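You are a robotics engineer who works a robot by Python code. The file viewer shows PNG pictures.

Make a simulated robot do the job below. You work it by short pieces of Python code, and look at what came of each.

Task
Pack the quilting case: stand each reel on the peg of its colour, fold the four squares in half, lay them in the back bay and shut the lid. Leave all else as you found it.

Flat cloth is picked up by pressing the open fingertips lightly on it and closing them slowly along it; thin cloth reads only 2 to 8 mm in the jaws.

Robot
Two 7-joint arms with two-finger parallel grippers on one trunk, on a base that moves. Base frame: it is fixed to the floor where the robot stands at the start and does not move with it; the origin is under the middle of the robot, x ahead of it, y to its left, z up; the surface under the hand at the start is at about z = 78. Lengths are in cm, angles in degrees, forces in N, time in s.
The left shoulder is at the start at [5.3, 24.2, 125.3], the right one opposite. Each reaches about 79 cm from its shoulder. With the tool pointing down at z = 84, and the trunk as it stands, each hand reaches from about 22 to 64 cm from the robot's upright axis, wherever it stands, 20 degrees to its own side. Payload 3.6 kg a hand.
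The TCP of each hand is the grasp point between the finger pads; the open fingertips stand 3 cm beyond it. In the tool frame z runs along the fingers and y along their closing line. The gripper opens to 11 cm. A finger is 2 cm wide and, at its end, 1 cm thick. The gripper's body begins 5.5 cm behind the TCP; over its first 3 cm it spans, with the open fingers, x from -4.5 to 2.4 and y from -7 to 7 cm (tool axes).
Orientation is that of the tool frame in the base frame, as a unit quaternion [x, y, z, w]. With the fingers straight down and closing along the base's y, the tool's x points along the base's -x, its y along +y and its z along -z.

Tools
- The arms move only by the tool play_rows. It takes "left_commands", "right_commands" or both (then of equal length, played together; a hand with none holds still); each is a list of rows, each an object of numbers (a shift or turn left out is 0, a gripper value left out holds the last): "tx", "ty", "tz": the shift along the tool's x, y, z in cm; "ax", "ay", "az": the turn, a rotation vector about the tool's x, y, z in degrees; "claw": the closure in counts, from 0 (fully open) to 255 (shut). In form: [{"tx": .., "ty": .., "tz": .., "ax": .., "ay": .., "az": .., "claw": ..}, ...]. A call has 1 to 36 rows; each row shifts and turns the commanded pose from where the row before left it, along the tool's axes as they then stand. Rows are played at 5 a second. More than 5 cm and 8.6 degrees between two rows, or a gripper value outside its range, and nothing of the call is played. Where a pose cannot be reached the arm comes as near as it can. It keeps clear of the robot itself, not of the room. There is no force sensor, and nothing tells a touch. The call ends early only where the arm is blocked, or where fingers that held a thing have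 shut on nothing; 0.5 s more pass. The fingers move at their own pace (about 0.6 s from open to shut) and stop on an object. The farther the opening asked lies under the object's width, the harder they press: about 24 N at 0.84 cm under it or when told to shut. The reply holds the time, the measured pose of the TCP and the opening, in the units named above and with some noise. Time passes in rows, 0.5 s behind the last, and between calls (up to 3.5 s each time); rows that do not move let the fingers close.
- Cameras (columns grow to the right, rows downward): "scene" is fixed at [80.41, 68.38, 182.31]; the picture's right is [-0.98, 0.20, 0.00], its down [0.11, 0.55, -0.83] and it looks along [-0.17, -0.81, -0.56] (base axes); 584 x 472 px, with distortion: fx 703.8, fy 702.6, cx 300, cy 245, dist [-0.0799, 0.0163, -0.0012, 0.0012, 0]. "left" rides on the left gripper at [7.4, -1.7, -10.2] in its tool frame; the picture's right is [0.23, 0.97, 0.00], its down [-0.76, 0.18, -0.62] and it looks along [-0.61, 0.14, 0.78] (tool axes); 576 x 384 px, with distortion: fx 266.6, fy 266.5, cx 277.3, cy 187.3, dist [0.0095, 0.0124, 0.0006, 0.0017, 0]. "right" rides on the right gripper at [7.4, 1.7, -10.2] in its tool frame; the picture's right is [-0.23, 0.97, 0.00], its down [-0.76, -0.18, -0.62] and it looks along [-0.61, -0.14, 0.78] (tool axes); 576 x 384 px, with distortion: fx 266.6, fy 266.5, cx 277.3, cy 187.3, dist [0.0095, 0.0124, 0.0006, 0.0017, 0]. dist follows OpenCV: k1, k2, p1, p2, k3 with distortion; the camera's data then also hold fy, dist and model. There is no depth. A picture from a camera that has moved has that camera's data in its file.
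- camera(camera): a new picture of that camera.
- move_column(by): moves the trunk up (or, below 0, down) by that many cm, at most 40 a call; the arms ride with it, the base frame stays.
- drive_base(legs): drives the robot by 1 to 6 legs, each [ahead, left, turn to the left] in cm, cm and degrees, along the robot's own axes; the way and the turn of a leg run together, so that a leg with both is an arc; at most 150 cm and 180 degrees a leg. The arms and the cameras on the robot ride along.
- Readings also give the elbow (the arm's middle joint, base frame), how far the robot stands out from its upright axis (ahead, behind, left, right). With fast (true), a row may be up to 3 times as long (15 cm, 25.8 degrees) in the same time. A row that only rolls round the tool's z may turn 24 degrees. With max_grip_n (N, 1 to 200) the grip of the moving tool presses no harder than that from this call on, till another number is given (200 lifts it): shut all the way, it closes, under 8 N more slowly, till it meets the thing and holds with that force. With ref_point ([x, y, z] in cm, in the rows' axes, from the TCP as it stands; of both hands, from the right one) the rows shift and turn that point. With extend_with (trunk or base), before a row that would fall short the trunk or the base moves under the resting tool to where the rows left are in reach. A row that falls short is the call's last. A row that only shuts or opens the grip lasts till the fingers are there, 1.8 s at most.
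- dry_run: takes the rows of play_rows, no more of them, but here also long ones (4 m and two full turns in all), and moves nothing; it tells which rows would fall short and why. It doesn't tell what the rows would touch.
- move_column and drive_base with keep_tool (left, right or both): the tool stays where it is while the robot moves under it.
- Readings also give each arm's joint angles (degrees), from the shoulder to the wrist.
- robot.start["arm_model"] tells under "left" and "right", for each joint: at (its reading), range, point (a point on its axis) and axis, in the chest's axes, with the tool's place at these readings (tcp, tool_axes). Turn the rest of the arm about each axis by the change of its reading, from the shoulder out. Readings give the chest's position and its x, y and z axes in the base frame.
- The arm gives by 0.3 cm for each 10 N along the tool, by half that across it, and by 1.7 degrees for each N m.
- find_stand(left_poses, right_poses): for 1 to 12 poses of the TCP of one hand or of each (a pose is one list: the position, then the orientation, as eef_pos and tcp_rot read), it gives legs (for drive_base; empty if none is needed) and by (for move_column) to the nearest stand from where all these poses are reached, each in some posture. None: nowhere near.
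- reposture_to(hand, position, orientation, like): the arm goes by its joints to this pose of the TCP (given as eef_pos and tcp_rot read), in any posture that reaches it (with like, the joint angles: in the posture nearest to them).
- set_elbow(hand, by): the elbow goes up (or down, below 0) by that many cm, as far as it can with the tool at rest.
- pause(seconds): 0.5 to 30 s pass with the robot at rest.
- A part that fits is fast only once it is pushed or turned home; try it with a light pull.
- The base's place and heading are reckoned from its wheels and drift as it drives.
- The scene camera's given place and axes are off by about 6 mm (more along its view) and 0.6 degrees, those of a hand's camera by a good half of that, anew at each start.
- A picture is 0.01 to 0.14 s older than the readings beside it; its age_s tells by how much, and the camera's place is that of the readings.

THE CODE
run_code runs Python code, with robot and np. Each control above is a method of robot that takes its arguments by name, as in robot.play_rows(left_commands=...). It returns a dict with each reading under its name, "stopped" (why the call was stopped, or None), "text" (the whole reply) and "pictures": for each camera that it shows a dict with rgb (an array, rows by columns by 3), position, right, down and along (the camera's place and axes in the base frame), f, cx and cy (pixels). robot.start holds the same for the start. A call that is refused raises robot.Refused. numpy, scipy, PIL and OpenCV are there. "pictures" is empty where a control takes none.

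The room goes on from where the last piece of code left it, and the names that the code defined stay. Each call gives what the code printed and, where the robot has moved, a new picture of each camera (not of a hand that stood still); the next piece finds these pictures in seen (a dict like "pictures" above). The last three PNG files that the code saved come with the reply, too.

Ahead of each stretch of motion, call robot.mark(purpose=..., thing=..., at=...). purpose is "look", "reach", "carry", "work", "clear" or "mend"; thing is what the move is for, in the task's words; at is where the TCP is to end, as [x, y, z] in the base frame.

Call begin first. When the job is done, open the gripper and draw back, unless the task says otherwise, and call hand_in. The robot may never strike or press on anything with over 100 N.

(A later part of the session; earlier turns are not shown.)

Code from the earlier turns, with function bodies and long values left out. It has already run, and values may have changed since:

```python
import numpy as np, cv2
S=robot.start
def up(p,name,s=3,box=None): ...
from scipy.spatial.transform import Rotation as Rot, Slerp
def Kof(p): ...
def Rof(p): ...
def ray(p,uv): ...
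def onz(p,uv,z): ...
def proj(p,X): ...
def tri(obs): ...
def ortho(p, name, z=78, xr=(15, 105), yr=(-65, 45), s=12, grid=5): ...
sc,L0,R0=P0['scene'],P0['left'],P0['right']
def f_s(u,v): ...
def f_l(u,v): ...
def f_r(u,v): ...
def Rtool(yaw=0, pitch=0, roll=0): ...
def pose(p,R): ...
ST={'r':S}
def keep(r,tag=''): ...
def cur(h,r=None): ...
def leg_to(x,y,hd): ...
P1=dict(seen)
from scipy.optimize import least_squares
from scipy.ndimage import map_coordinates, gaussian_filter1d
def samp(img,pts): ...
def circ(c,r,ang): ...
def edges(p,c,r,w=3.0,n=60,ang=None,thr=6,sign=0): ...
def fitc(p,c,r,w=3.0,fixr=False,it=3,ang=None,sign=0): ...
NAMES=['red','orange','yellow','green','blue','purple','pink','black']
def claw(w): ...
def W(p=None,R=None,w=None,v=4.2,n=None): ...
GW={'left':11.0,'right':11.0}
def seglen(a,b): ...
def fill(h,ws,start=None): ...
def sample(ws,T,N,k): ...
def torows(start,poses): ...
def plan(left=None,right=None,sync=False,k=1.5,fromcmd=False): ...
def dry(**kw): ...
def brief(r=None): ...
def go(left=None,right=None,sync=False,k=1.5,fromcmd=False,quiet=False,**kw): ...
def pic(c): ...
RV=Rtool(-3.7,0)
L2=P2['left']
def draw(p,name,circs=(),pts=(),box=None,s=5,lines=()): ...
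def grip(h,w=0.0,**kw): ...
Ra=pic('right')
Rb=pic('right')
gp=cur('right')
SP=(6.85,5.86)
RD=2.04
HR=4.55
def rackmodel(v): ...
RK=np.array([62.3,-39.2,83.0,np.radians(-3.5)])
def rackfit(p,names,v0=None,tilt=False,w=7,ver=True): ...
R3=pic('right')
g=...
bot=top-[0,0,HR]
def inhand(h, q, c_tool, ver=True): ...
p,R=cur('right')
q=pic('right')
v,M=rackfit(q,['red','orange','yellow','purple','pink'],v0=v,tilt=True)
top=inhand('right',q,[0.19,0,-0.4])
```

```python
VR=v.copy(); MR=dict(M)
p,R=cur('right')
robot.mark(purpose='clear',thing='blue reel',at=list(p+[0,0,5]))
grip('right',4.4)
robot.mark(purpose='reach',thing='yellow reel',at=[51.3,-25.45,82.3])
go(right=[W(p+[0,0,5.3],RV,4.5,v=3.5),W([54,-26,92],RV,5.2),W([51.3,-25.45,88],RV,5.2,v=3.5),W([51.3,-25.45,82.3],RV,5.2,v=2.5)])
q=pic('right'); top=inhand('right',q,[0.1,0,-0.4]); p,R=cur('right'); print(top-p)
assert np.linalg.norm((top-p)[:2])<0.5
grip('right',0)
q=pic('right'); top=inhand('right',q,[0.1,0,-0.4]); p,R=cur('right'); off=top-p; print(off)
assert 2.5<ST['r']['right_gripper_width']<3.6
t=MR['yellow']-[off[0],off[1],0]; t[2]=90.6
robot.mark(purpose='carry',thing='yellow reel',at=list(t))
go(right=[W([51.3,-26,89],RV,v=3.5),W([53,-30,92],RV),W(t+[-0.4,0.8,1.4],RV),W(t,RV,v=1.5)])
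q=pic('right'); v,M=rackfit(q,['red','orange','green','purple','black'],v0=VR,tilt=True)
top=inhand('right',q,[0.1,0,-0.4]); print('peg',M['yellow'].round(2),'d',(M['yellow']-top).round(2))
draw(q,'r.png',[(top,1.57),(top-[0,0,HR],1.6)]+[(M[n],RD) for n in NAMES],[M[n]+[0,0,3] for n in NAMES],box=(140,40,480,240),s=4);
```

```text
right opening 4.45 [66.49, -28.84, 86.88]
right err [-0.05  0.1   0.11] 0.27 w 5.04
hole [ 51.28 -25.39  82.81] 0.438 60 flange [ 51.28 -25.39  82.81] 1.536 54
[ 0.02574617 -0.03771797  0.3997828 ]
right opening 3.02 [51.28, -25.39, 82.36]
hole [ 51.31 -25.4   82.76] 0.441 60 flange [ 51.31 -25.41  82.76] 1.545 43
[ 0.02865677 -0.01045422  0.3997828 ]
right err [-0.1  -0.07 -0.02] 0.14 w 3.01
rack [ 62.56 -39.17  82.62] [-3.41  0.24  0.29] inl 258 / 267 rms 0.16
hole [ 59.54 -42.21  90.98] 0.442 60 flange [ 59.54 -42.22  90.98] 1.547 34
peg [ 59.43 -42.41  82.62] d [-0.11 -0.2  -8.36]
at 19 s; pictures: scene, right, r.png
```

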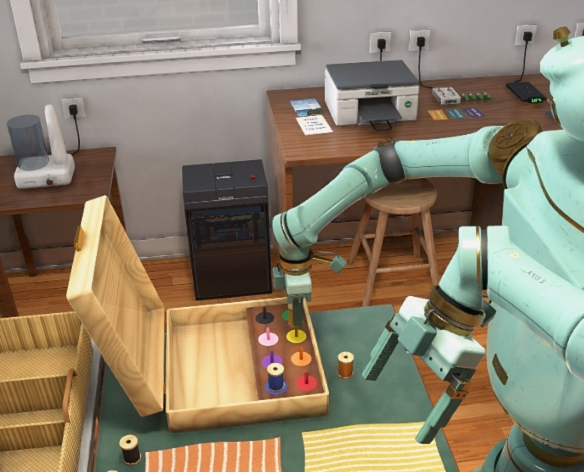

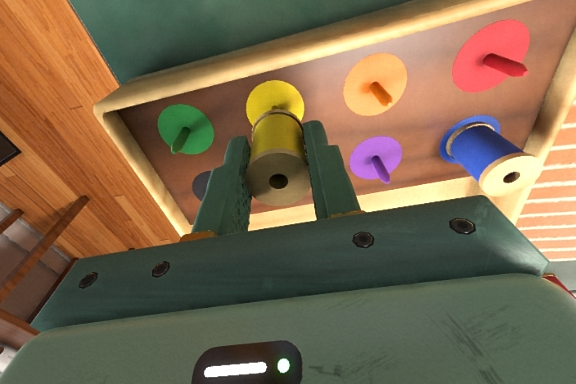

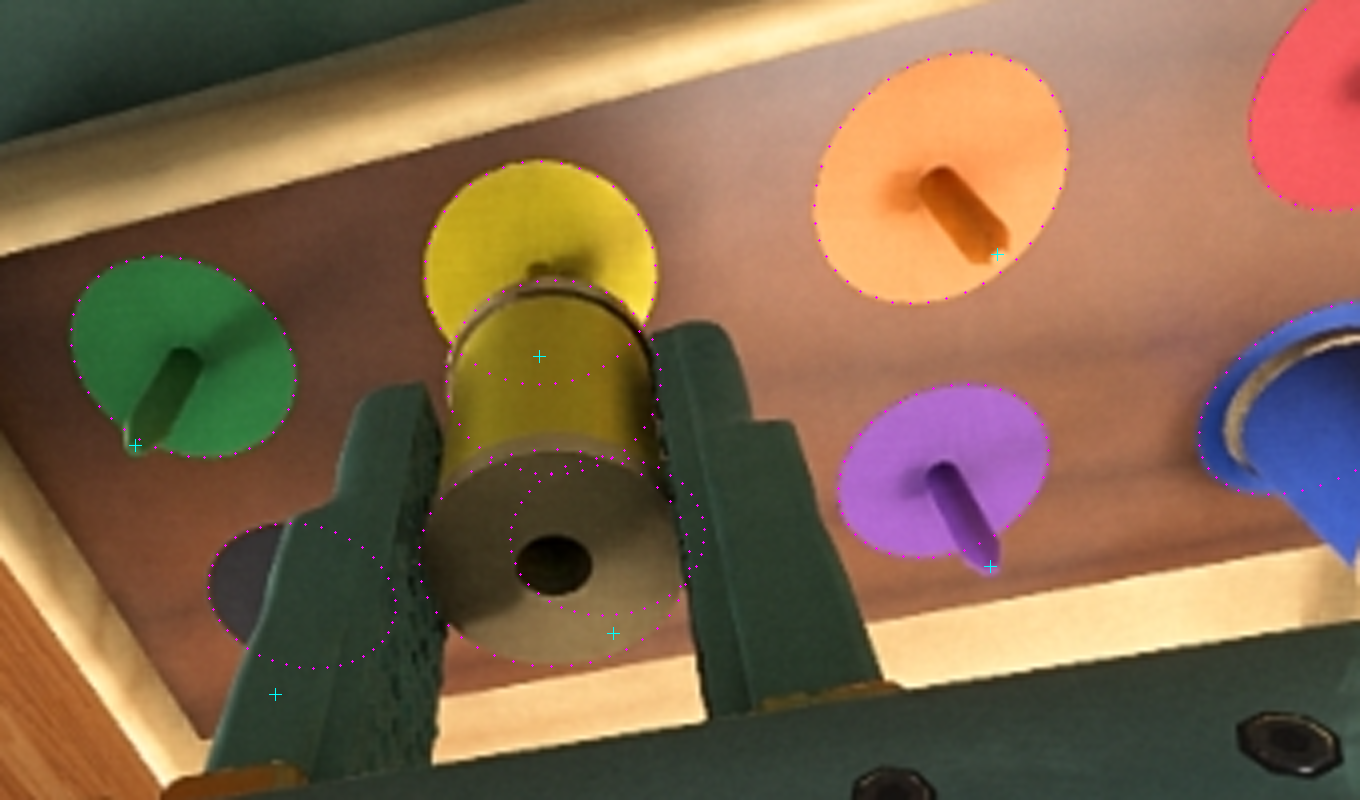

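```python
p,R=cur('right')
robot.mark(purpose='carry',thing='yellow reel',at=list(p+[-0.14,-0.2,-3.65]))
go(right=[W(p+[-0.14,-0.2,-0.4],R,v=0.5),W(p+[-0.14,-0.2,-3.65],R,v=1.2)])
q=pic('right'); v,M=rackfit(q,['red','orange','green','purple'],v0=v,tilt=True)
top=inhand('right',q,[0.1,0,-0.4]); d=M['yellow']-top; print('peg',M['yellow'].round(2),'d',d.round(2))
assert np.linalg.norm(d[:2])<0.3 and abs(top-cur('right')[0])[0]<0.25
f=fitc(R0,onz(R0,f_r(667,313),82.6),1.6,sign=-1); o=f['c']+[0.13,0.1,0]; print('orange',o)
p,R=cur('right')
robot.mark(purpose='clear',thing='yellow reel',at=list(p+[0,0,5]))
grip('right',4.4)
robot.mark(purpose='reach',thing='orange reel',at=[o[0],o[1],82.3])
go(right=[W(p+[0,0,5.3],RV,4.5,v=3.5),W([o[0]+1.5,o[1]-1.5,91],RV,5.2),W([o[0],o[1],87.5],RV,5.2,v=3.5),W([o[0],o[1],82.3],RV,5.2,v=2.5)])
q=pic('right'); top=inhand('right',q,[0.1,0,-0.35]); p,R=cur('right'); print(top-p)
assert np.linalg.norm((top-p)[:2])<0.5
grip('right',0)
q=pic('right'); top=inhand('right',q,[0.1,0,-0.35]); p,R=cur('right'); off=top-p; print(off)
assert 2.5<ST['r']['right_gripper_width']<3.6
t=(M['orange']+MR['orange'])/2-[off[0],off[1],0]; t[2]=90.6
robot.mark(purpose='carry',thing='orange reel',at=list(t))
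go(right=[W([o[0],o[1],89],RV,v=3.5),W([53,-34.2,92],RV),W(t+[-1,0.1,1.2],RV),W(t,RV,v=1.5)])
q=pic('right'); v,M=rackfit(q,['red','green','pink','orange'],v0=v,tilt=True)
top=inhand('right',q,[0.1,0,-0.35]); print('peg',M['orange'].round(2),'d',(M['orange']-top).round(2))
draw(q,'r.png',[(top,1.57),(top-[0,0,HR],1.6)]+[(M[n],RD) for n in NAMES],[M[n]+[0,0,3] for n in NAMES],box=(80,20,440,240),s=4);
```

```text
right err [0.05 0.06 0.02] 0.0 w 3.01
rack [ 62.56 -39.17  82.54] [-3.42  0.24  0.33] inl 210 / 219 rms 0.16
hole [ 59.43 -42.35  87.35] 0.441 60 flange [ 59.43 -42.35  87.35] 1.536 39
peg [ 59.43 -42.42  82.55] d [ 0.   -0.07 -4.8 ]
orange [ 50.77930635 -33.7563373   82.6       ]
right opening 4.39 [59.34, -42.33, 86.89]
right err [0.04 0.03 0.  ] 0.12 w 5.2
hole [ 50.87 -33.78  82.65] 0.444 60 flange [ 50.88 -33.77  82.65] 1.561 55
[ 0.05363859 -0.04528651  0.3497993 ]
right opening 2.93 [50.85, -33.71, 82.36]
hole [ 50.94 -33.78  82.71] 0.447 60 flange [ 50.95 -33.78  82.71] 1.561 42
[ 0.09423549 -0.07122507  0.35      ]
right err [-0.   -0.1  -0.02] 0.14 w 2.93
rack [ 62.54 -39.02  82.6 ] [-3.37  0.22  0.29] inl 180 / 195 rms 0.18
hole [ 59.93 -35.51  90.93] 0.446 60 flange [ 59.93 -35.51  90.93] 1.559 37
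peg [ 59.81 -35.43  82.63] d [-0.12  0.08 -8.3 ]
at 27 s; pictures: scene, right, r.png
```

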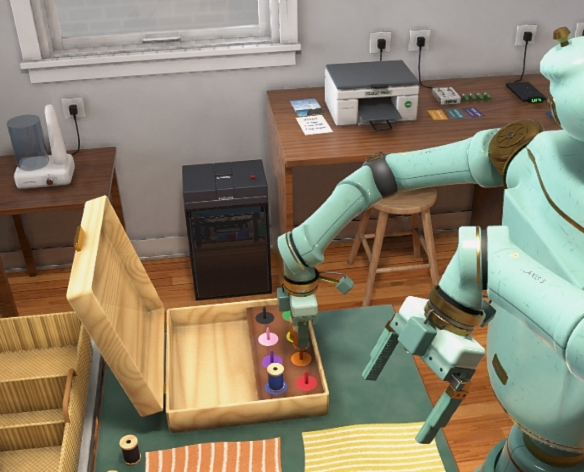

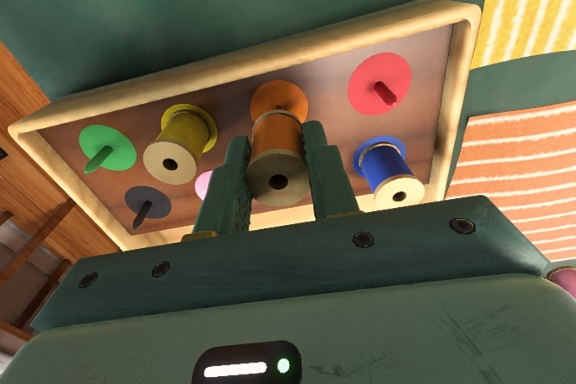

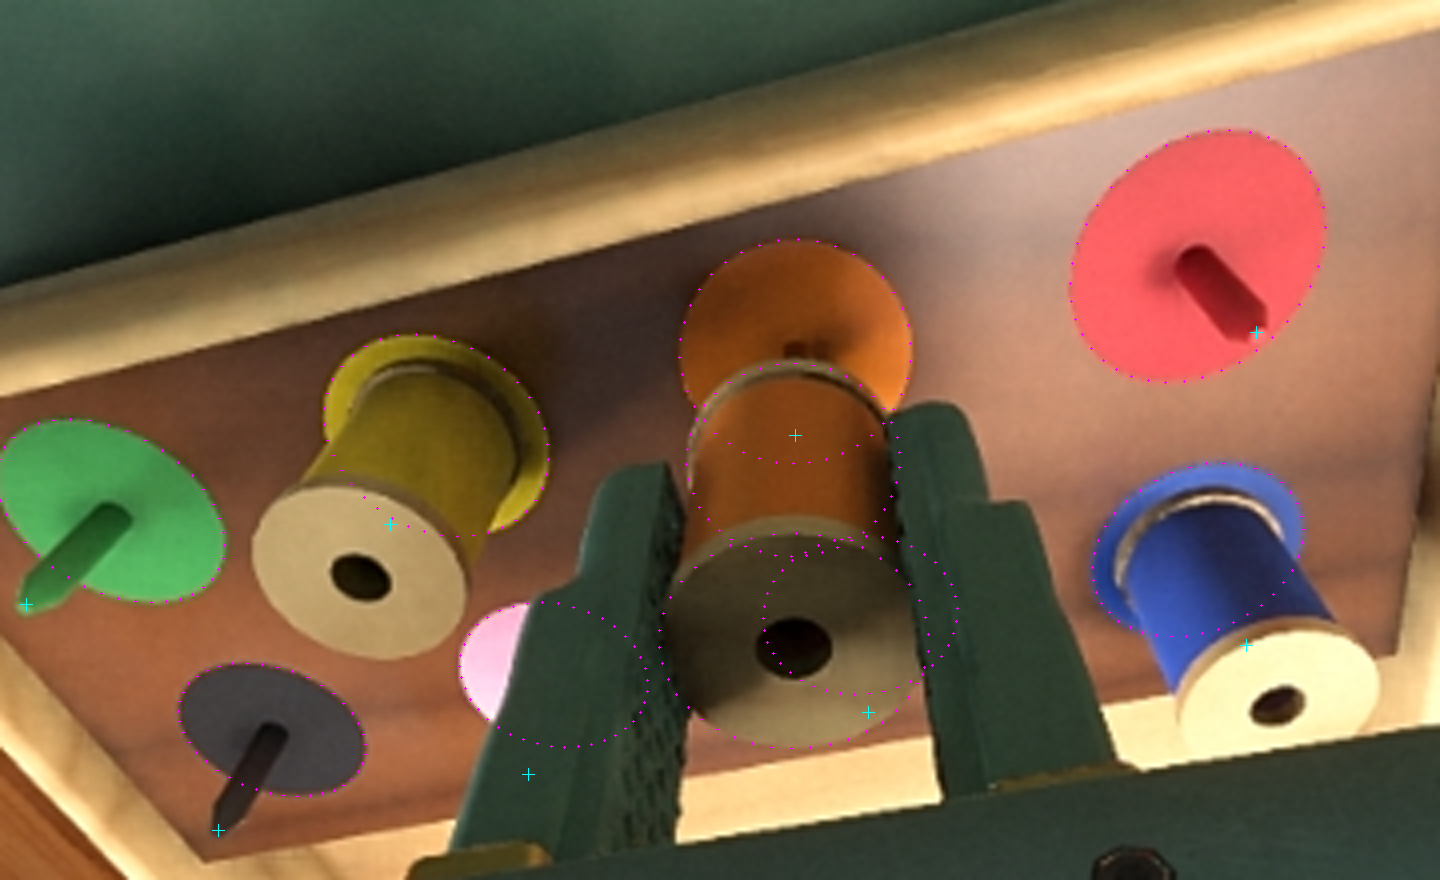

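```python
qo,Mo,vo=q,M,v
p,R=cur('right')
robot.mark(purpose='carry',thing='orange reel',at=list(p+[-0.12,0.06,-3.7]))
go(right=[W(p+[-0.12,0.06,-0.4],R,v=0.6),W(p+[-0.12,0.06,-3.7],R,v=1.2)])
q=pic('right'); v,M=rackfit(q,['red','green','pink','black'],v0=v,tilt=True)
top=inhand('right',q,[0.1,0,-0.35]); d=M['orange']-top; print('peg',M['orange'].round(2),'d',d.round(2))
assert np.linalg.norm(d[:2])<0.3 and abs(top-cur('right')[0])[0]<0.3
p,R=cur('right')
robot.mark(purpose='clear',thing='orange reel',at=[56,-38,114])
grip('right',4.4)
go(right=[W(p+[0,0,5.3],RV,4.5,v=3.5),W([56,-38,114],RV,5)])
for n in('yellow','blue'):
    for h in(4.4,4.5,4.6,4.7):
        c=Mo[n]+rackmodel(vo)[1][:,2]*h
        g=fitc(qo,c,0.44,w=4,sign=1); f=fitc(qo,g['c'],1.56,w=2.5); print(n,h,(g['c']-c).round(2),round(g['r'],3),round(f['r'],3))
for nm,uv in [('black',(39,14)),('red',(97,47)),('pink',(145,63)),('purple',(194,88)),('green',(237,106))]:
    print(nm,onz(L2,uv,82.6).round(2))
up(L2,'l.png',5,(10,0,270,130))
```

```text
right err [ 0.04  0.   -0.01] 0.16 w 2.92
rack [ 62.55 -39.03  82.52] [-3.33  0.33  0.35] inl 175 / 210 rms 0.2
hole [ 59.84 -35.43  87.22] 0.445 60 flange [ 59.84 -35.42  87.22] 1.554 43
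peg [ 59.82 -35.44  82.56] d [-0.02 -0.02 -4.66]
right opening 4.43 [59.73, -35.41, 86.88]
right err [-0.13  0.   -0.07] 0.08 w 5.02
yellow 4.4 [ 0.08 -0.1   0.  ] 0.444 1.591
yellow 4.5 [ 0.03 -0.03  0.  ] 0.441 1.579
yellow 4.6 [-0.02  0.03  0.  ] 0.437 1.568
yellow 4.7 [-0.07  0.1   0.  ] 0.434 1.556
blue 4.4 [0.25 0.07 0.  ] 0.44 1.592
blue 4.5 [0.15 0.03 0.  ] 0.437 1.58
blue 4.6 [0.06 0.   0.  ] 0.434 1.569
blue 4.7 [-0.04 -0.03  0.  ] 0.431 1.557
black [ 95.5  -21.89  82.6 ]
red [ 97.83 -13.59  82.6 ]
pink [96.82 -4.94 82.6 ]
purple [98.5   5.37 82.6 ]
green [98.88 15.81 82.6 ]
at 31 s; pictures: scene, right, l.png
```

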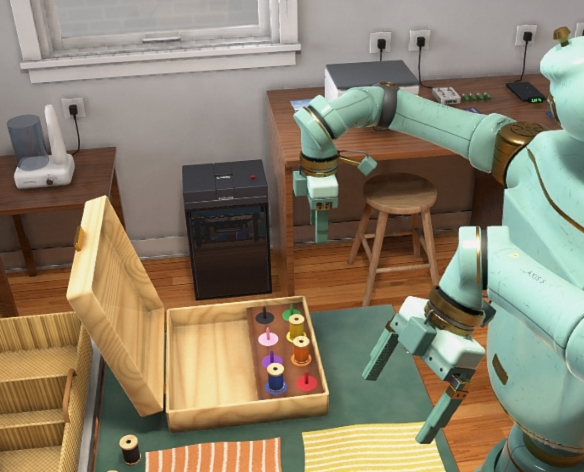

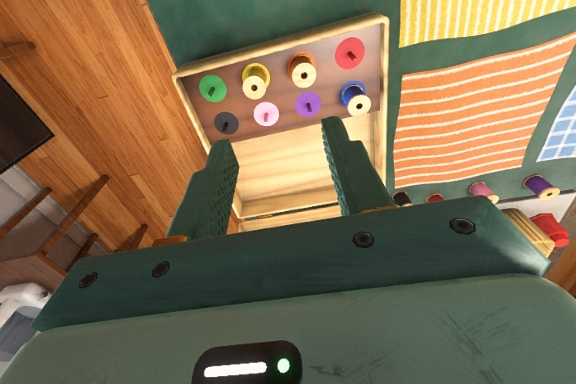

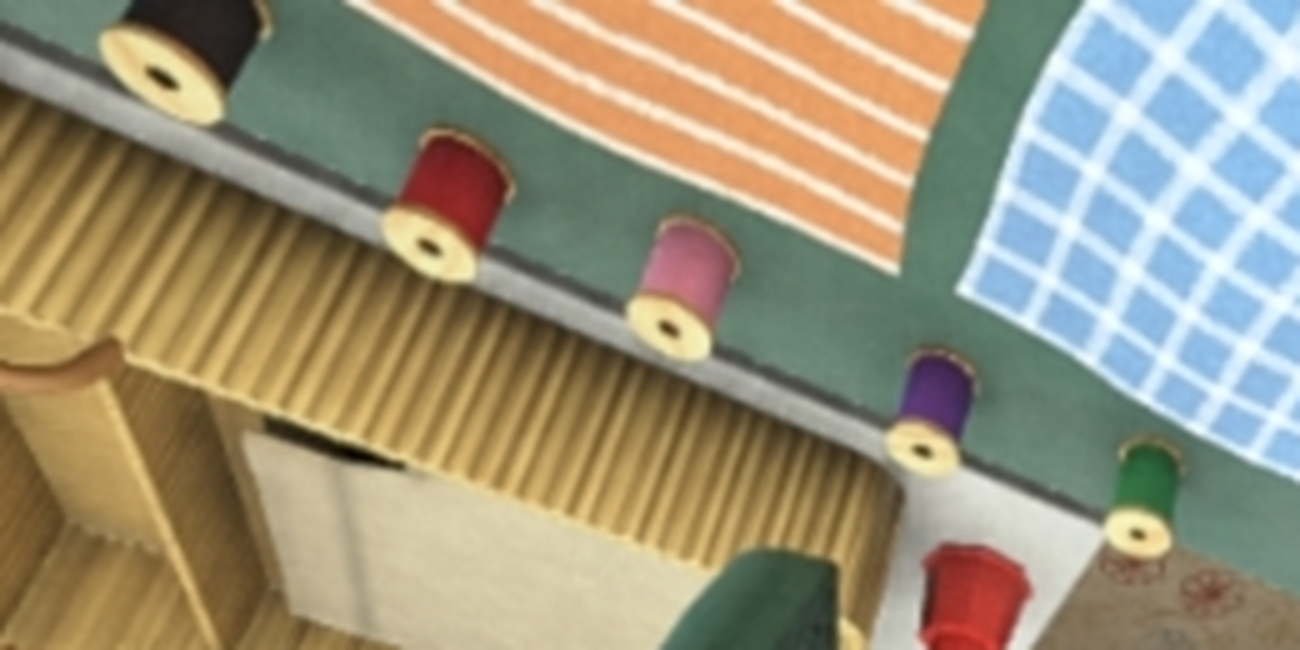

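```python
HR=4.6
FAR={'black':np.array([95.0,-21.2]),'red':np.array([97.8,-13.5]),'pink':np.array([96.9,-4.9]),'purple':np.array([98.4,5.5]),'green':np.array([98.6,15.9])}
for pit in(30,35,40):
    ps=[pose([97.5,15.9,82.3],Rtool(10,pit)),pose([97.3,5.5,82.3],Rtool(0,pit)),pose([96.8,-13,82.3],Rtool(-15,pit)),pose([94.5,-20,82.3],Rtool(-55,pit)),
    pose([58.5,-48.6,87],Rtool(-30,pit)),pose([64.5,-49,87],Rtool(-30,pit)),pose([59.5,-28,87],Rtool(-30,pit)),pose([58.5,-48.6,92],Rtool(-30,pit))]
    print(pit,robot.find_stand(left_poses=ps)['text'])
# arm model
AM=S['arm_model']
def fk(h,q):
    m=AM[h]; R=np.eye(3); t=np.zeros(3); pts=[];axs=[]
    for i in range(7):
        a=np.array(m['axis'][i]);a=a/np.linalg.norm(a);c=np.array(m['point'][i])
        pts.append(R@c+t); axs.append(R@a)
        Ri=Rot.from_rotvec(a*np.radians(q[i]-m['at'][i])).as_matrix()
        t=R@(c-Ri@c)+t; R=R@Ri
    return R@np.array(m['tcp'])+t,R@np.array(m['tool_axes']).T,np.array(pts),np.array(axs)
def chest(r=None):
    r=r or ST['r']; return np.array(r['chest position']),np.array(r['chest axes']).T
for h in('left','right'):
    p,R,pts,_=fk(h,ST['r'][h+'_joint angles']); c,C=chest(); print((C@p+c).round(2),ST['r'][h+'_eef_pos'],(C@pts[3]+c).round(1),ST['r'][h+'_elbow'],(C@R).round(2).tolist())
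```

```text
30 legs: [[0.0, 0.0, -30.0]]
by: -20.0
35 legs: [[0.0, 0.0, -30.0]]
by: -20.0
40 legs: [[0.0, 0.0, -30.0]]
by: -20.0
[ 55.91  10.11 119.01] [55.94, 10.06, 118.97] [ 40.9  35.6 139.8] [40.81, 35.59, 139.9] [[-0.84, -0.26, 0.48], [-0.22, 0.97, 0.13], [-0.5, 0.0, -0.87]]
[ 55.86 -38.01 113.99] [55.87, -38.0, 113.93] [ 37.6 -59.3 125.8] [37.59, -59.31, 125.8] [[-1.0, 0.07, 0.0], [0.07, 1.0, -0.0], [-0.0, -0.0, -1.0]]
at 31 s; pictures: scene
```

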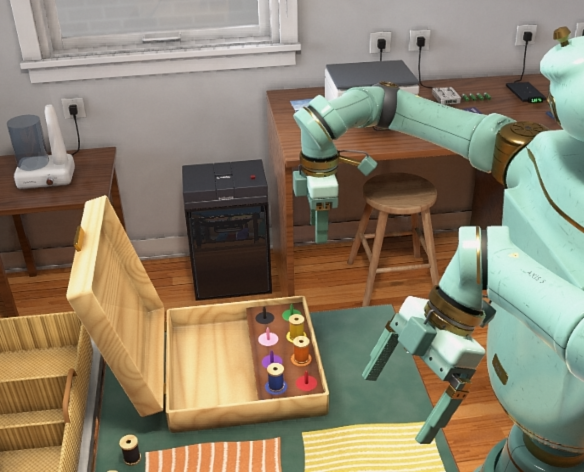

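```python
robot.mark(purpose='reach',thing='far reels',at=[59,-19,99])
r=keep(robot.drive_base(legs=[[0,0,-36]])); brief()
r=keep(robot.move_column(by=-20)); print(r['text'])
```

```text
left [59.46, -17.65, 119.02] [0.181, 0.949, -0.046, 0.254] w 11.0 q [138.8, 49.5, -113.0, 137.8, 119.0, -101.7, 134.2] elb [62.5, 11.91, 139.9]
right [30.83, -56.27, 113.96] [0.344, 0.939, 0.0, 0.0] w 5.02 q [94.3, 56.7, -74.0, 114.8, 143.5, -130.8, 106.6] elb [3.48, -62.4, 125.79]
t 33.3 base [15.93, -9.37, -39.9] chest [18.37, -11.37, 125.52] [-36.9, 39.4]
clock: 36.4
left_eef_pos: [61.84, -19.56, 95.36]
left_tcp_rot: [0.187, 0.96, -0.019, 0.205]
left_gripper_width: 11.0
left_joint angles: [149.4, 49.7, -115.4, 143.3, 121.4, -100.0, 137.4]
left_elbow: [68.09, 7.41, 119.19]
right_eef_pos: [30.9, -56.22, 94.1]
right_tcp_rot: [0.345, 0.939, 0.002, 0.002]
right_gripper_width: 5.02
right_joint angles: [120.5, 65.3, -88.2, 130.3, 144.2, -119.4, 106.8]
right_elbow: [3.9, -66.1, 108.89]
trunk travel left (down, up): [-16.9, 59.4]
robot x, y, heading: [15.93, -9.37, -39.9]
stands out: [47.0, 29.0, 53.0, 58.0]
chest position: [23.75, -15.84, 105.61]
chest axes: [[0.7338, -0.6151, -0.2882], [0.6424, 0.7664, 0.0001], [0.2208, -0.1852, 0.9576]]
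the left hand was carried 3.0 cm aside
at 36 s; pictures: scene, right, left
```

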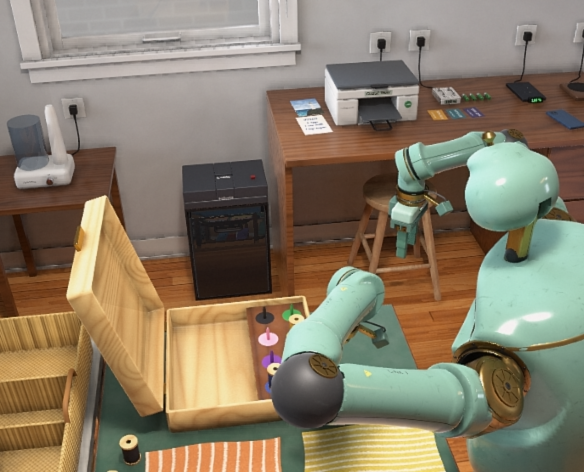

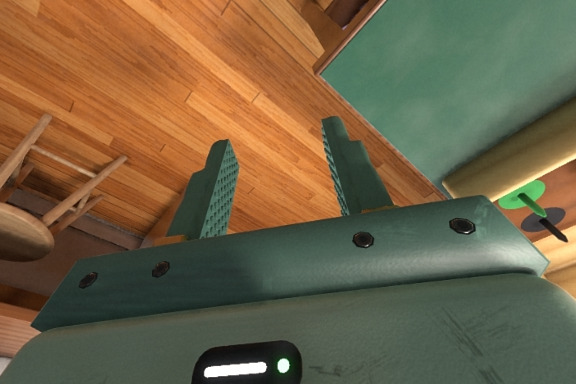

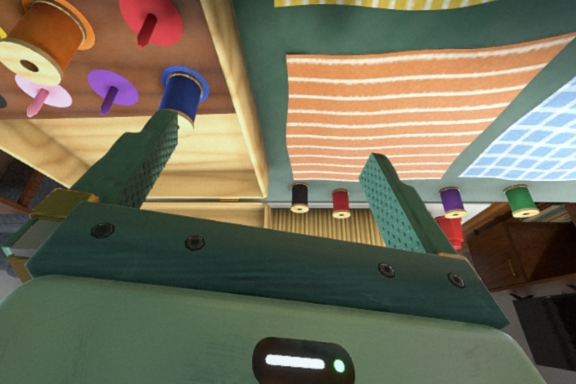

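```python
P3=dict(seen); L3=P3['left']
vL,ML=rackfit(L3,['red','purple','pink','blue'],v0=[62.6,-39,82.7,np.radians(-3.5)],tilt=True,w=9)
for nm,uv in [('black',(299,209)),('red',(341,215)),('purple',(454,213)),('green',(527,212))]:
    print(nm,onz(L3,uv,82.6).round(2))
def dry_long(h,wps):
    p,R=cur(h); poses=[(np.array(a,float),b,GW[h]) for a,b in wps]
    rows=torows((p,R),poses); r=robot.dry_run(**{h+'_commands':rows}); print(r['text'])
for n,yaw,py in [('pink',-20,-20),('purple',-10,-20),('green',0,-25),('red',-20,-20),('black',-65,-40)]:
    Rg=Rtool(yaw,30); f=Rot.from_euler('z',yaw,degrees=True).apply([1,0,0]); g=np.r_[FAR[n],82.7]-0.7*f
    Rp=Rtool(py,30); f=Rot.from_euler('z',py,degrees=True).apply([1,0,0]); t=ML[n]-0.7*f+[0,0,4.7]
    print(n,end=' '); dry_long('left',[(g-Rg.apply([0,0,8]),Rg),(g,Rg),(g+[-2,1,9],Rg),([74,-20,95],Rp),(t+[0,0,7],Rp),(t,Rp)])
```

```text
rack [ 62.37 -39.3   82.87] [-4.15 -0.18  0.08] inl 184 / 196 rms 0.2
black [ 94.6  -21.85  82.6 ]
red [ 97.71 -14.45  82.6 ]
purple [97.5  4.1 82.6]
green [97.41 14.44 82.6 ]
pink every row is in reach
purple every row is in reach
green left hand would fall short: row 1 (row 1: joint 4 at its end (1 is at the shoulder); short by 45.8 cm and 21.0 degrees; another posture of the arm reaches the last pose; with extend_with the robot looks for a place from which the rows are in reach)
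red every row is in reach
black every row is in reach
at 36 s; pictures: scene
```

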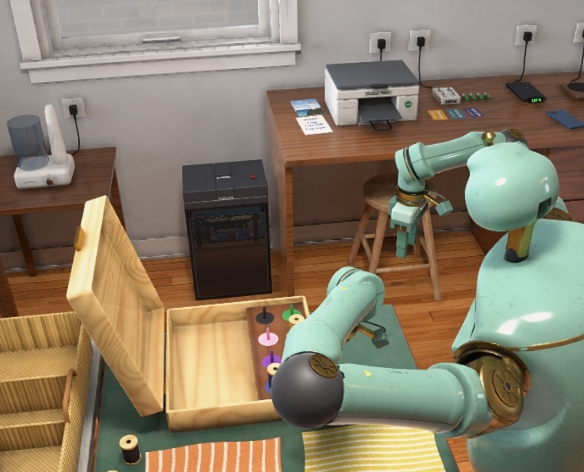

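```python
FAR={'black':np.array([94.6,-21.85]),'red':np.array([97.5,-14.45]),'pink':np.array([96.4,-6.0]),'purple':np.array([97.6,4.2]),'green':np.array([97.6,14.6])}
def fwd(yaw): return np.array([np.cos(np.radians(yaw)),np.sin(np.radians(yaw)),0])
def gpose(xy,yaw,z=82.7,pit=30): return np.r_[xy[:2],z]-0.7*fwd(yaw),Rtool(yaw,pit)
g,Rg=gpose(FAR['pink'],-18)
kw=dict(left=[W([76,-14,95],Rtool(-20,30),7),W(g-Rg.apply([0,0,7.5]),Rg,5.6)])
dry(**kw)
robot.mark(purpose='reach',thing='pink reel',at=list(g))
go(**kw); brief()
q=pic('left')
def reelfit(q,xy,z0=82.6,w=8,ver=True):
    c=np.r_[xy[:2],z0]
    g=fitc(q,c,0.436,w=w,sign=1); f=fitc(q,g['c'],1.568,w=3)
    o=np.array(q['position']); cs=o+(f['c']-o)*1.568/f['r']
    if ver: print('hole',g['c'].round(2),round(g['r'],3),g['n'],'flange',f['c'].round(2),round(f['r'],3),f['n'],'scaled',cs.round(2))
    return g['c'],cs
up(q,'l.png',5,(170,40,400,230))
print(proj(q,np.r_[FAR['pink'],82.6]))
```

```text
10 rows: every row is in reach
left err [-0.01 -0.04 -0.09] 0.37 w 5.71
left [92.16, -4.66, 89.11] [0.154, 0.954, -0.039, 0.256] w 5.71 q [129.9, 83.5, -114.3, 101.7, 93.6, -77.5, 65.9] elb [65.2, 21.08, 106.41]
right [30.92, -56.27, 93.98] [0.345, 0.939, 0.003, 0.001] w 5.02 q [120.3, 65.4, -88.2, 130.2, 144.1, -119.3, 106.7] elb [3.9, -66.1, 108.8]
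t 39.1 base [15.93, -9.37, -39.9] chest [23.78, -15.85, 105.59] [-16.9, 59.4]
[[275.37289679 120.80001106]]
at 39 s; pictures: scene, left, l.png
```

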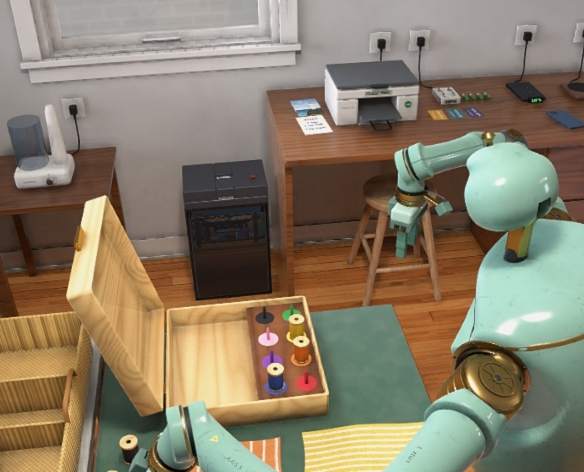

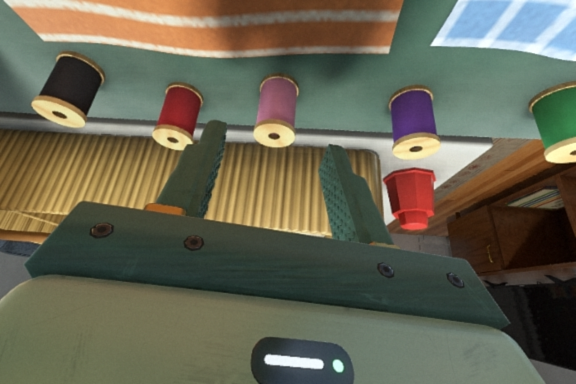

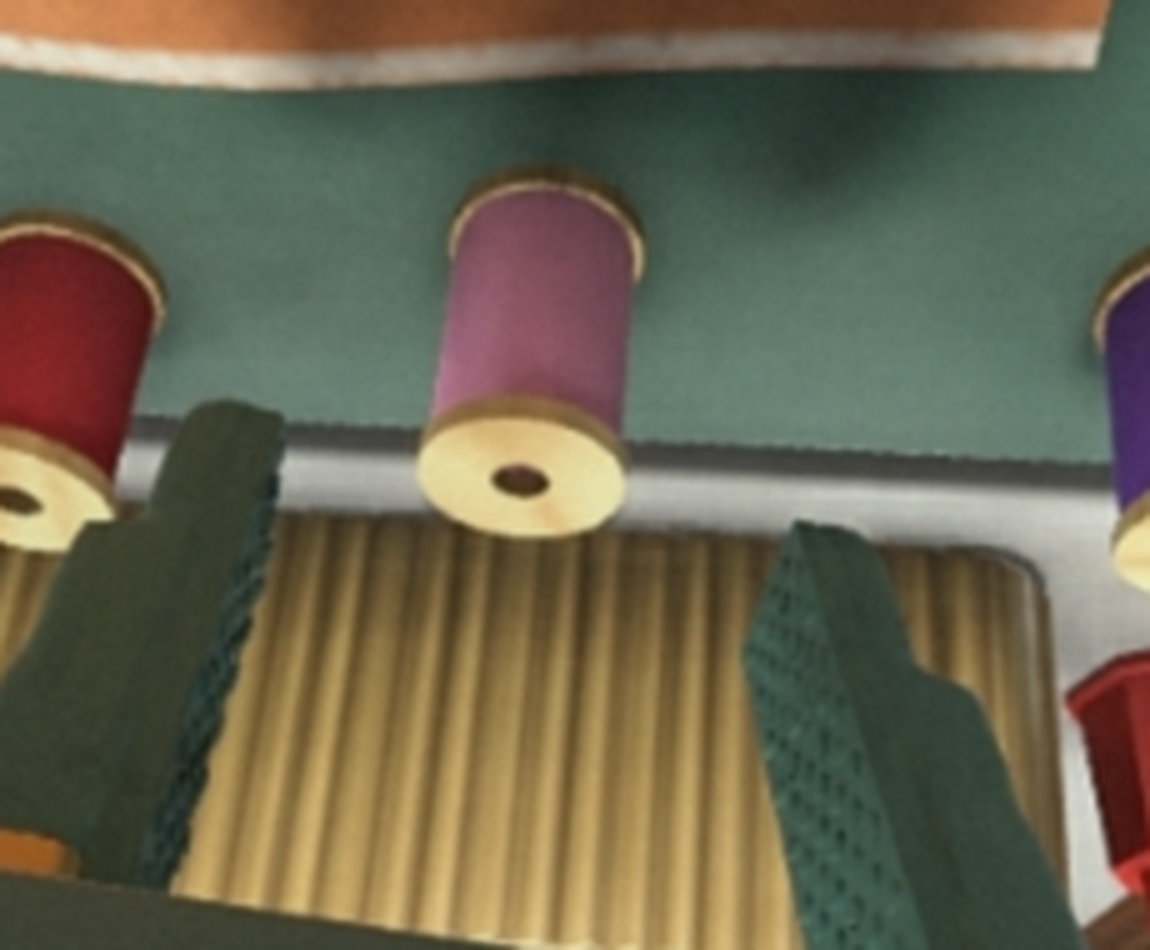

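```python
def edges3(p,C,r,A,ang,w,sign=0,thr=3):
    # circle with centre C, axes A (3x3)
    f=lambda rr,a: C+rr*(np.cos(a)[:,None]*A[:,0]+np.sin(a)[:,None]*A[:,1])
    a=proj(p,f(r,ang)); b=proj(p,f(r,ang+0.01)); o=proj(p,f(r*1.05,ang))
    t=b-a; nn=np.c_[t[:,1],-t[:,0]]; nn/=np.linalg.norm(nn,axis=1,keepdims=True)+1e-9
    nn*=np.sign(((o-a)*nn).sum(1))[:,None]
    s=np.arange(-w-1,w+1.01,0.25)
    v=samp(p['rgb'],a[:,None]+nn[:,None]*s[None,:,None]); g=gaussian_filter1d(v,2.5,axis=1,order=1)*4
    m=np.linalg.norm(g,axis=2) if sign==0 else np.maximum(0,sign*g.sum(2))/1.7
    m[:,:4]=0;m[:,-4:]=0; out=[]
    for i in range(len(ang)):
        k=m[i].argmax()
        if m[i,k]<thr or k<=4 or k>=len(s)-5: continue
        d=(m[i,k-1]-m[i,k+1])/(2*(m[i,k-1]-2*m[i,k]+m[i,k+1])+1e-9)
        out.append(a[i]+nn[i]*(s[k]+0.25*d))
    return np.array(out).reshape(-1,2)
def cdist(p,e,C,r,A):
    a=np.linspace(0,2*np.pi,241); u=proj(p,C+r*(np.cos(a)[:,None]*A[:,0]+np.sin(a)[:,None]*A[:,1]))
    k=np.linalg.norm(e[:,None]-u[None,:-1],axis=2).argmin(1); t=u[k+1]-u[k-1+(k==0)*-1]; t/=np.linalg.norm(t,axis=1,keepdims=True)
    d=e-u[k]; return d[:,0]*t[:,1]-d[:,1]*t[:,0]
def reel3(p,uv=None,c0=None,tilt=False,held=False,ver=True,z0=82.6):
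    o=np.array(p['position'])
    c=onz(p,uv,z0) if c0 is None else np.array(c0,float)
    g=fitc(p,c,0.436,w=4,sign=1); c=g['c']
    if c0 is None:
        f=fitc(p,c,1.568,w=3,sign=-1); c=o+(c-o)*1.568/f['r']
    v=np.r_[c,0,0]; a0=np.arctan2(*(o-c)[[1,0]])
    full=np.linspace(0,2*np.pi,60,endpoint=False)
    topa=a0+np.r_[np.linspace(-0.7,0.7,20),np.pi+np.linspace(-0.8,0.8,20)] if held else full
    bota=a0+np.linspace(-1.0,1.0,30)
    for it,w in enumerate((3,2,1.5)):
        A=Rot.from_rotvec([v[3],v[4],0]).as_matrix(); C=v[:3]
        E=[edges3(p,C,0.436,A,full[::2],w,1),edges3(p,C,1.568,A,topa,w),edges3(p,C-A[:,2]*HR,1.6,A,bota,w)]
        def res(v):
            A=Rot.from_rotvec([v[3],v[4],0]).as_matrix(); C=v[:3]
            out=[cdist(p,e,cc,r,A)*wt for e,cc,r,wt in zip(E,(C,C,C-A[:,2]*HR),(0.436,1.568,1.6),(0.7,1,1)) if len(e)]
            return np.r_[np.concatenate(out),np.degrees(v[3:])*(0.3 if tilt else 20)]
        s=least_squares(res,v,loss='soft_l1',f_scale=0.4,x_scale=[1,1,1,.1,.1]); v=s.x
    A=Rot.from_rotvec([v[3],v[4],0]).as_matrix()
    if ver: print('reel top',v[:3].round(2),'tilt',np.degrees(v[3:]).round(1),'foot',(v[:3]-A[:,2]*HR).round(2),[len(e) for e in E],'med',np.median(abs(s.fun)).round(2))
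    return v[:3],v[:3]-A[:,2]*HR
FR={}
for nm,uv in [('black',(59,114)),('red',(172,139)),('pink',(274,136)),('purple',(416,148))]:
    print(nm,end=' '); FR[nm]=reel3(q,uv)
print('green',onz(q,(573,153),FR['purple'][0][2]))
draw(q,'l.png',[(t,1.568) for t,b in FR.values()]+[(b,1.6) for t,b in FR.values()],box=(20,40,460,180),s=4);
p,R=cur('left')
for uv in [(226,123),(329,144)]:
    d=R.inv().apply(ray(q,uv)[0]); o=R.inv().apply(q['position']-p); print((o+d*(3-o[2])/d[2]).round(2))
```

```text
black reel top [ 94.84 -21.88  83.56] tilt [-0. -0.] foot [ 94.84 -21.88  78.96] [30, 60, 30] med 0.18
red reel top [ 98.06 -14.65  83.41] tilt [-0. -0.] foot [ 98.06 -14.65  78.81] [30, 53, 30] med 0.17
pink reel top [97.44 -6.2  83.2 ] tilt [-0. -0.] foot [97.44 -6.2  78.6 ] [30, 60, 24] med 0.15
purple reel top [99.8   4.53 82.53] tilt [-0. -0.] foot [99.8   4.53 77.93] [30, 58, 25] med 0.31
green [99.81870911 14.65352965 82.53467777]
[ 0.86 -2.96  3.  ]
[0.9  2.79 3.  ]
at 39 s; pictures: l.png
```

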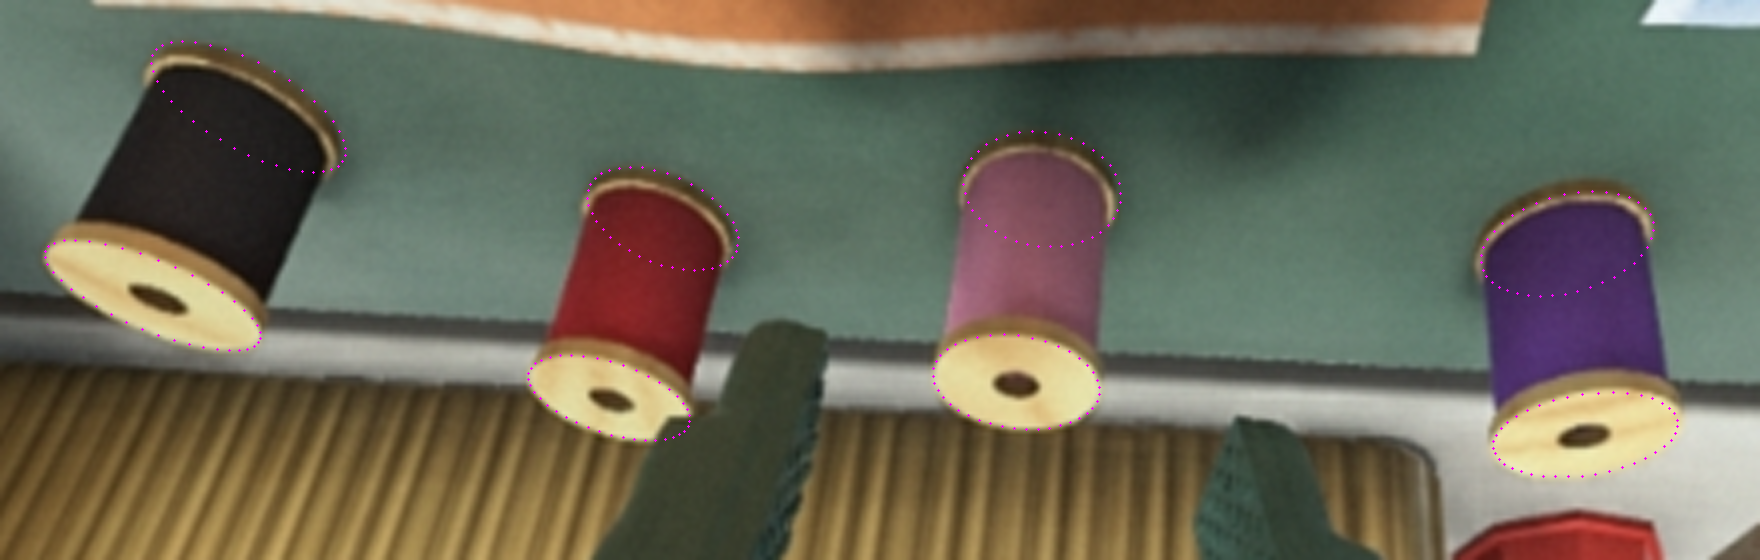

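```python
qh=q
def holeuv(p,c,w=5):
    g=fitc(p,c,0.436,w=w,sign=1); return proj(p,g['c'])[0]
uvh=holeuv(qh,FR['pink'][0])
g,Rg=gpose([97.3,-6.2],-18,83.3)
go(left=[W(g,Rg,5.2,v=2.2)])
q=pic('left'); uv=holeuv(q,[97.3,-6.2,83.28],w=6); print(uv)
X,e=tri([(qh,uvh),(q,uv)]); print('tri',X,e)
t,b=reel3(q,c0=X)
p,R=cur('left'); print('in tool',R.inv().apply(X-p).round(2),R.inv().apply(t-p).round(2))
draw(q,'l.png',[(t,1.568),(b,1.6),(t,.436)],box=(190,90,370,230),s=6);
```

```text
left err [ 0.08 -0.05 -0.02] 0.36 w 5.42
[278.85205923 183.19271136]
tri [97.6  -6.16 83.08] [0.08, 0.08]
reel top [97.53 -6.09 83.09] tilt [-0. -0.] foot [97.54 -6.09 78.49] [30, 55, 30] med 0.17
in tool [-0.67  0.16  0.61] [-0.6   0.2   0.56]
at 40 s; pictures: scene, left, l.png
```

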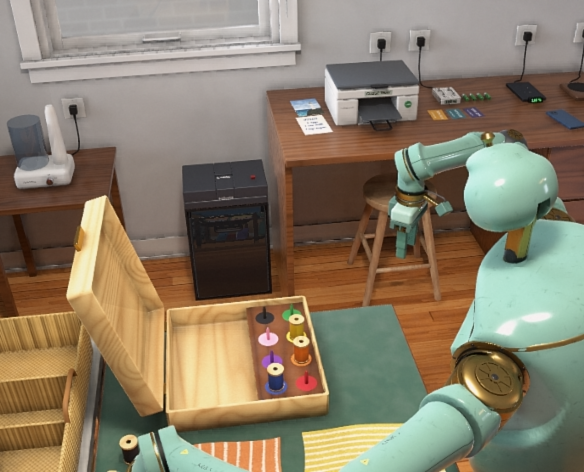

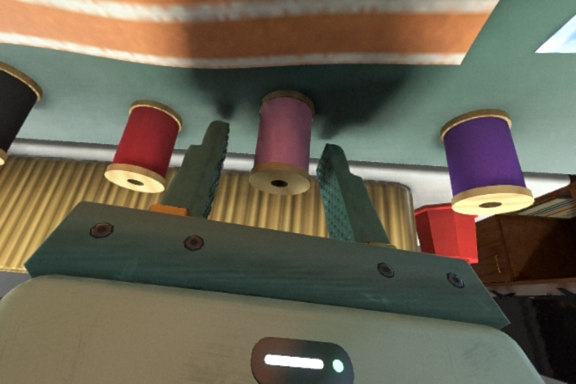

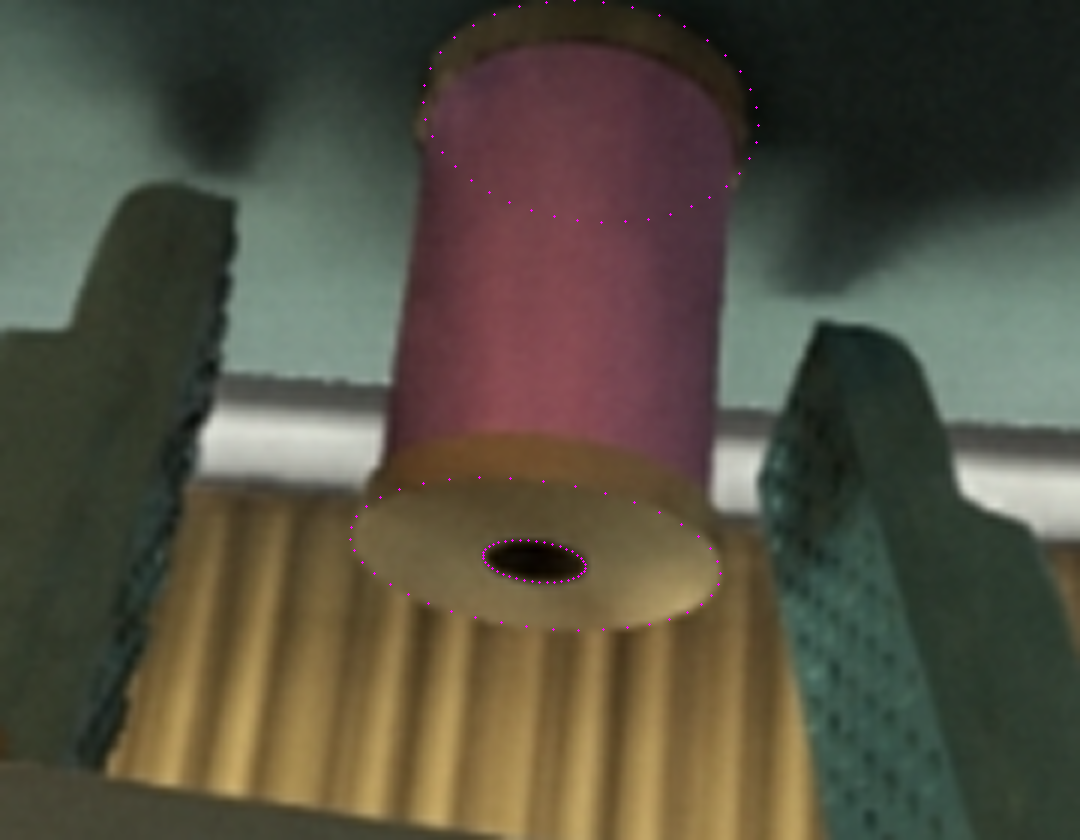

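```python
grip('left',0,max_grip_n=16)
q=pic('left'); p,R=cur('left'); t,b=reel3(q,c0=t-R.apply([0,0.26,0]),held=True,tilt=True)
TT=R.inv().apply(t-p); BT=R.inv().apply(b-p); print(TT.round(2),BT.round(2))
assert 2.5<ST['r']['left_gripper_width']<3.6
Rp=Rtool(-20,30)
tg=ML['pink']+[0,0,4.0]-Rp.apply(BT); print(tg)
kw=dict(left=[W(p+[-1,0.3,6],Rg,v=3),W([88,-9,94.5],Rp),W([72,-30,95],Rp),W(tg+[0.8,0.8,3],Rp),W(tg,Rp,v=1.8)])
dry(**kw)
robot.mark(purpose='carry',thing='pink reel',at=list(tg))
go(**kw); brief()
q=pic('left'); p,R=cur('left')
t,b=reel3(q,c0=p+R.apply(TT),held=True,tilt=True)
draw(q,'l.png',[(t,1.568),(b,1.6),(t,.436)]+[(ML[n],RD) for n in NAMES],[ML[n]+[0,0,3] for n in NAMES],box=(60,0,520,230),s=3);
```

```text
left opening 2.83 [96.62, -6.05, 83.31]
reel top [97.49 -6.46 83.18] tilt [-0.4 -0.1] foot [97.5  -6.5  78.58] [30, 36, 30] med 0.12
[-0.77 -0.12  0.59] [ 1.51 -0.12  4.59]
[ 64.15527754 -42.4729258   91.60362251]
18 rows: every row is in reach
left err [ 0.18 -0.18 -0.07] 0.5 w 2.83
left [64.34, -42.65, 91.53] [0.164, 0.952, -0.043, 0.256] w 2.83 q [132.2, 12.2, -114.7, 98.9, 109.0, -90.2, 133.5] elb [65.19, -13.83, 117.2]
right [30.91, -56.29, 93.96] [0.345, 0.939, 0.003, 0.001] w 5.02 q [122.3, 65.4, -90.2, 130.3, 143.9, -118.3, 105.9] elb [3.78, -66.1, 109.09]
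t 46.4 base [15.93, -9.37, -39.9] chest [23.82, -15.9, 105.54] [-16.9, 59.4]
reel top [ 65.15 -43.03  91.45] tilt [-0.6 -0.7] foot [ 65.21 -43.08  86.85] [30, 37, 30] med 0.16
at 46 s; pictures: scene, left, l.png
```

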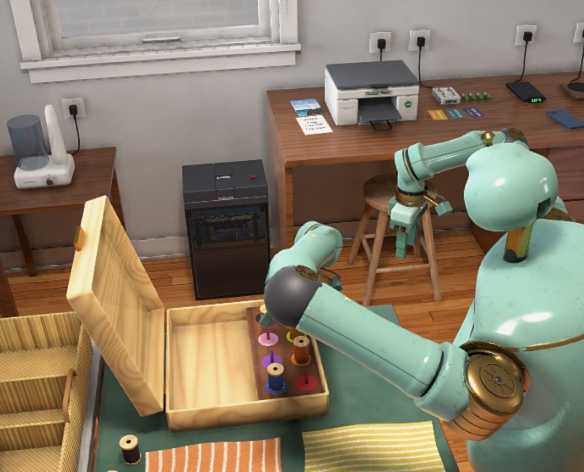

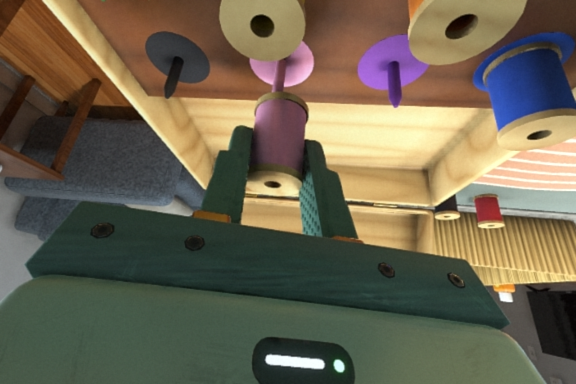

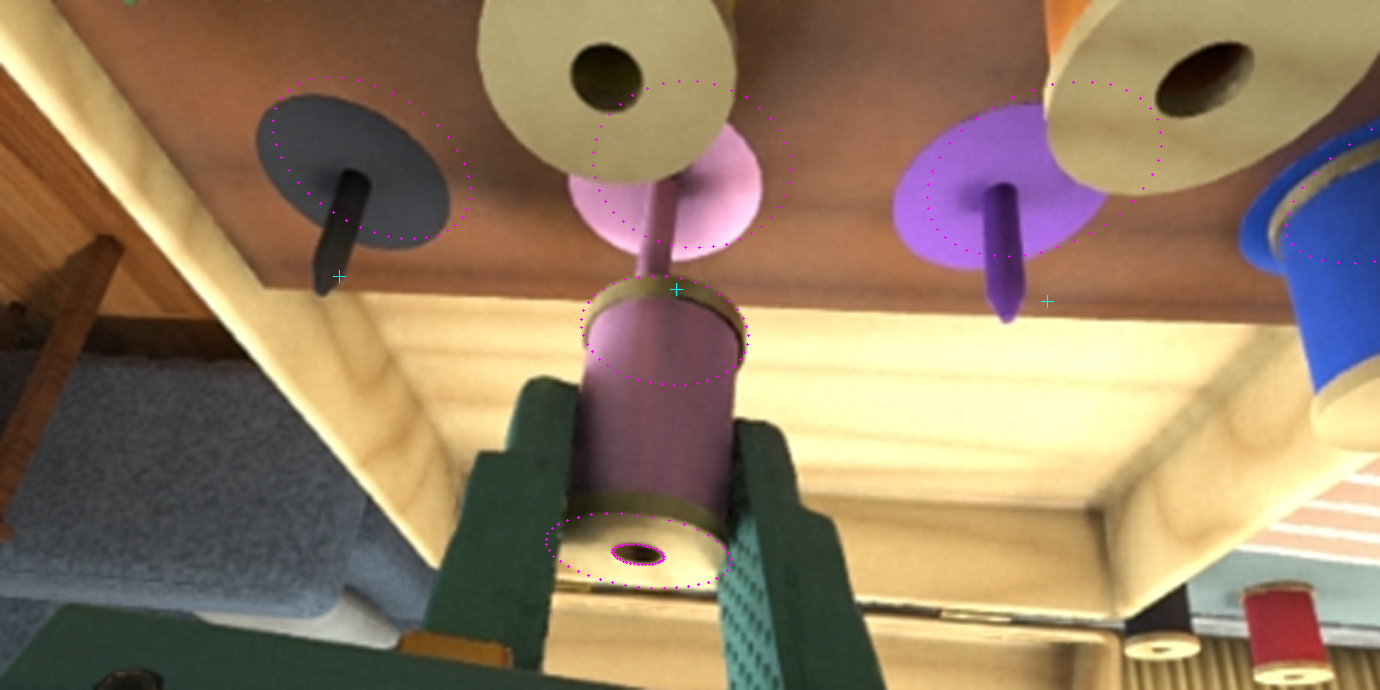

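```python
def rackinit(p,pts,v0):
    def res(v):
        M,A=rackmodel(v); return np.r_[np.concatenate([proj(p,M[n]+A[:,2]*h)[0]-uv for n,h,uv in pts]),np.degrees(v[4:])*2]
    s=least_squares(res,np.r_[v0[:4],0,0]); print('init',s.x[:3].round(2),np.degrees(s.x[3:]).round(2),abs(s.fun).max().round(1)); return s.x
def rackfit2(p,names,v0,placed=(),ws=(3.5,2,2)):
    v=np.array(v0,float); full=np.linspace(0,2*np.pi,60,endpoint=False)
    for it,w in enumerate(ws):
        M,A=rackmodel(v); E=[(n,0,RD,1.0,edges3(p,M[n],RD,A,full,w,thr=6)) for n in names]
        E+=[(n,HR,1.568,0.25,edges3(p,M[n]+A[:,2]*HR,1.568,A,full[::2],w+2,thr=6)) for n in placed]
        H,Wd=p['rgb'].shape[:2]
        E=[(n,h,r,wt,e[(e[:,0]>3)&(e[:,0]<Wd-4)&(e[:,1]>3)&(e[:,1]<H-4)]) for n,h,r,wt,e in E]
        def res(v):
            M,A=rackmodel(v)
            return np.r_[np.concatenate([wt*cdist(p,e,M[n]+A[:,2]*h,r,A) for n,h,r,wt,e in E if len(e)]),np.degrees(v[4:])*1.0]
        s=least_squares(res,v,loss='cauchy',f_scale=0.5 if it else 1.0,x_scale=[1,1,1,.1,.1,.1]); v=s.x
    print('rack',v[:3].round(2),np.degrees(v[3:]).round(2),'inl',(abs(s.fun)<0.8).sum(),'/',len(s.fun),'rms',np.sqrt((s.fun[abs(s.fun)<0.8]**2).mean()).round(2))
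    return v,rackmodel(v)[0],rackmodel(v)[1]
v=rackinit(q,[('black',3.1,(167,98)),('purple',3.1,(395.5,107)),('yellow',HR,(262,25.5)),('orange',HR,(461,26)),('blue',HR,(539,135)),('black',0,(177.5,59)),('purple',0,(393.5,64))],vL)
v,M,A=rackfit2(q,['black','pink','purple','blue'],v,placed=['yellow','orange','blue'])
tip=M['pink']+A[:,2]*3.05; print('tip',tip.round(2),'foot',b.round(2),'d',(tip-b).round(2),'base-top',(M['pink']-t).round(2))
draw(q,'l.png',[(t,1.568),(b,1.6),(t,.436)]+[(M[n],RD) for n in NAMES]+[(M[n]+A[:,2]*HR,1.568) for n in('yellow','orange','blue')],[M[n]+A[:,2]*3.05 for n in NAMES],box=(120,0,576,230),s=3);
up(pic('scene'),'s.png',10,(235,295,320,365))
```

```text
init [ 62.71 -39.84  82.89] [-4.65 -0.4  -0.1 ] 1.3
rack [ 62.75 -39.88  82.84] [-4.53 -0.5  -0.16] inl 235 / 246 rms 0.28
tip [ 65.39 -43.5   85.93] foot [ 65.21 -43.08  86.85] d [ 0.18 -0.42 -0.92] base-top [ 0.25 -0.5  -8.57]
at 46 s; pictures: l.png, s.png
```

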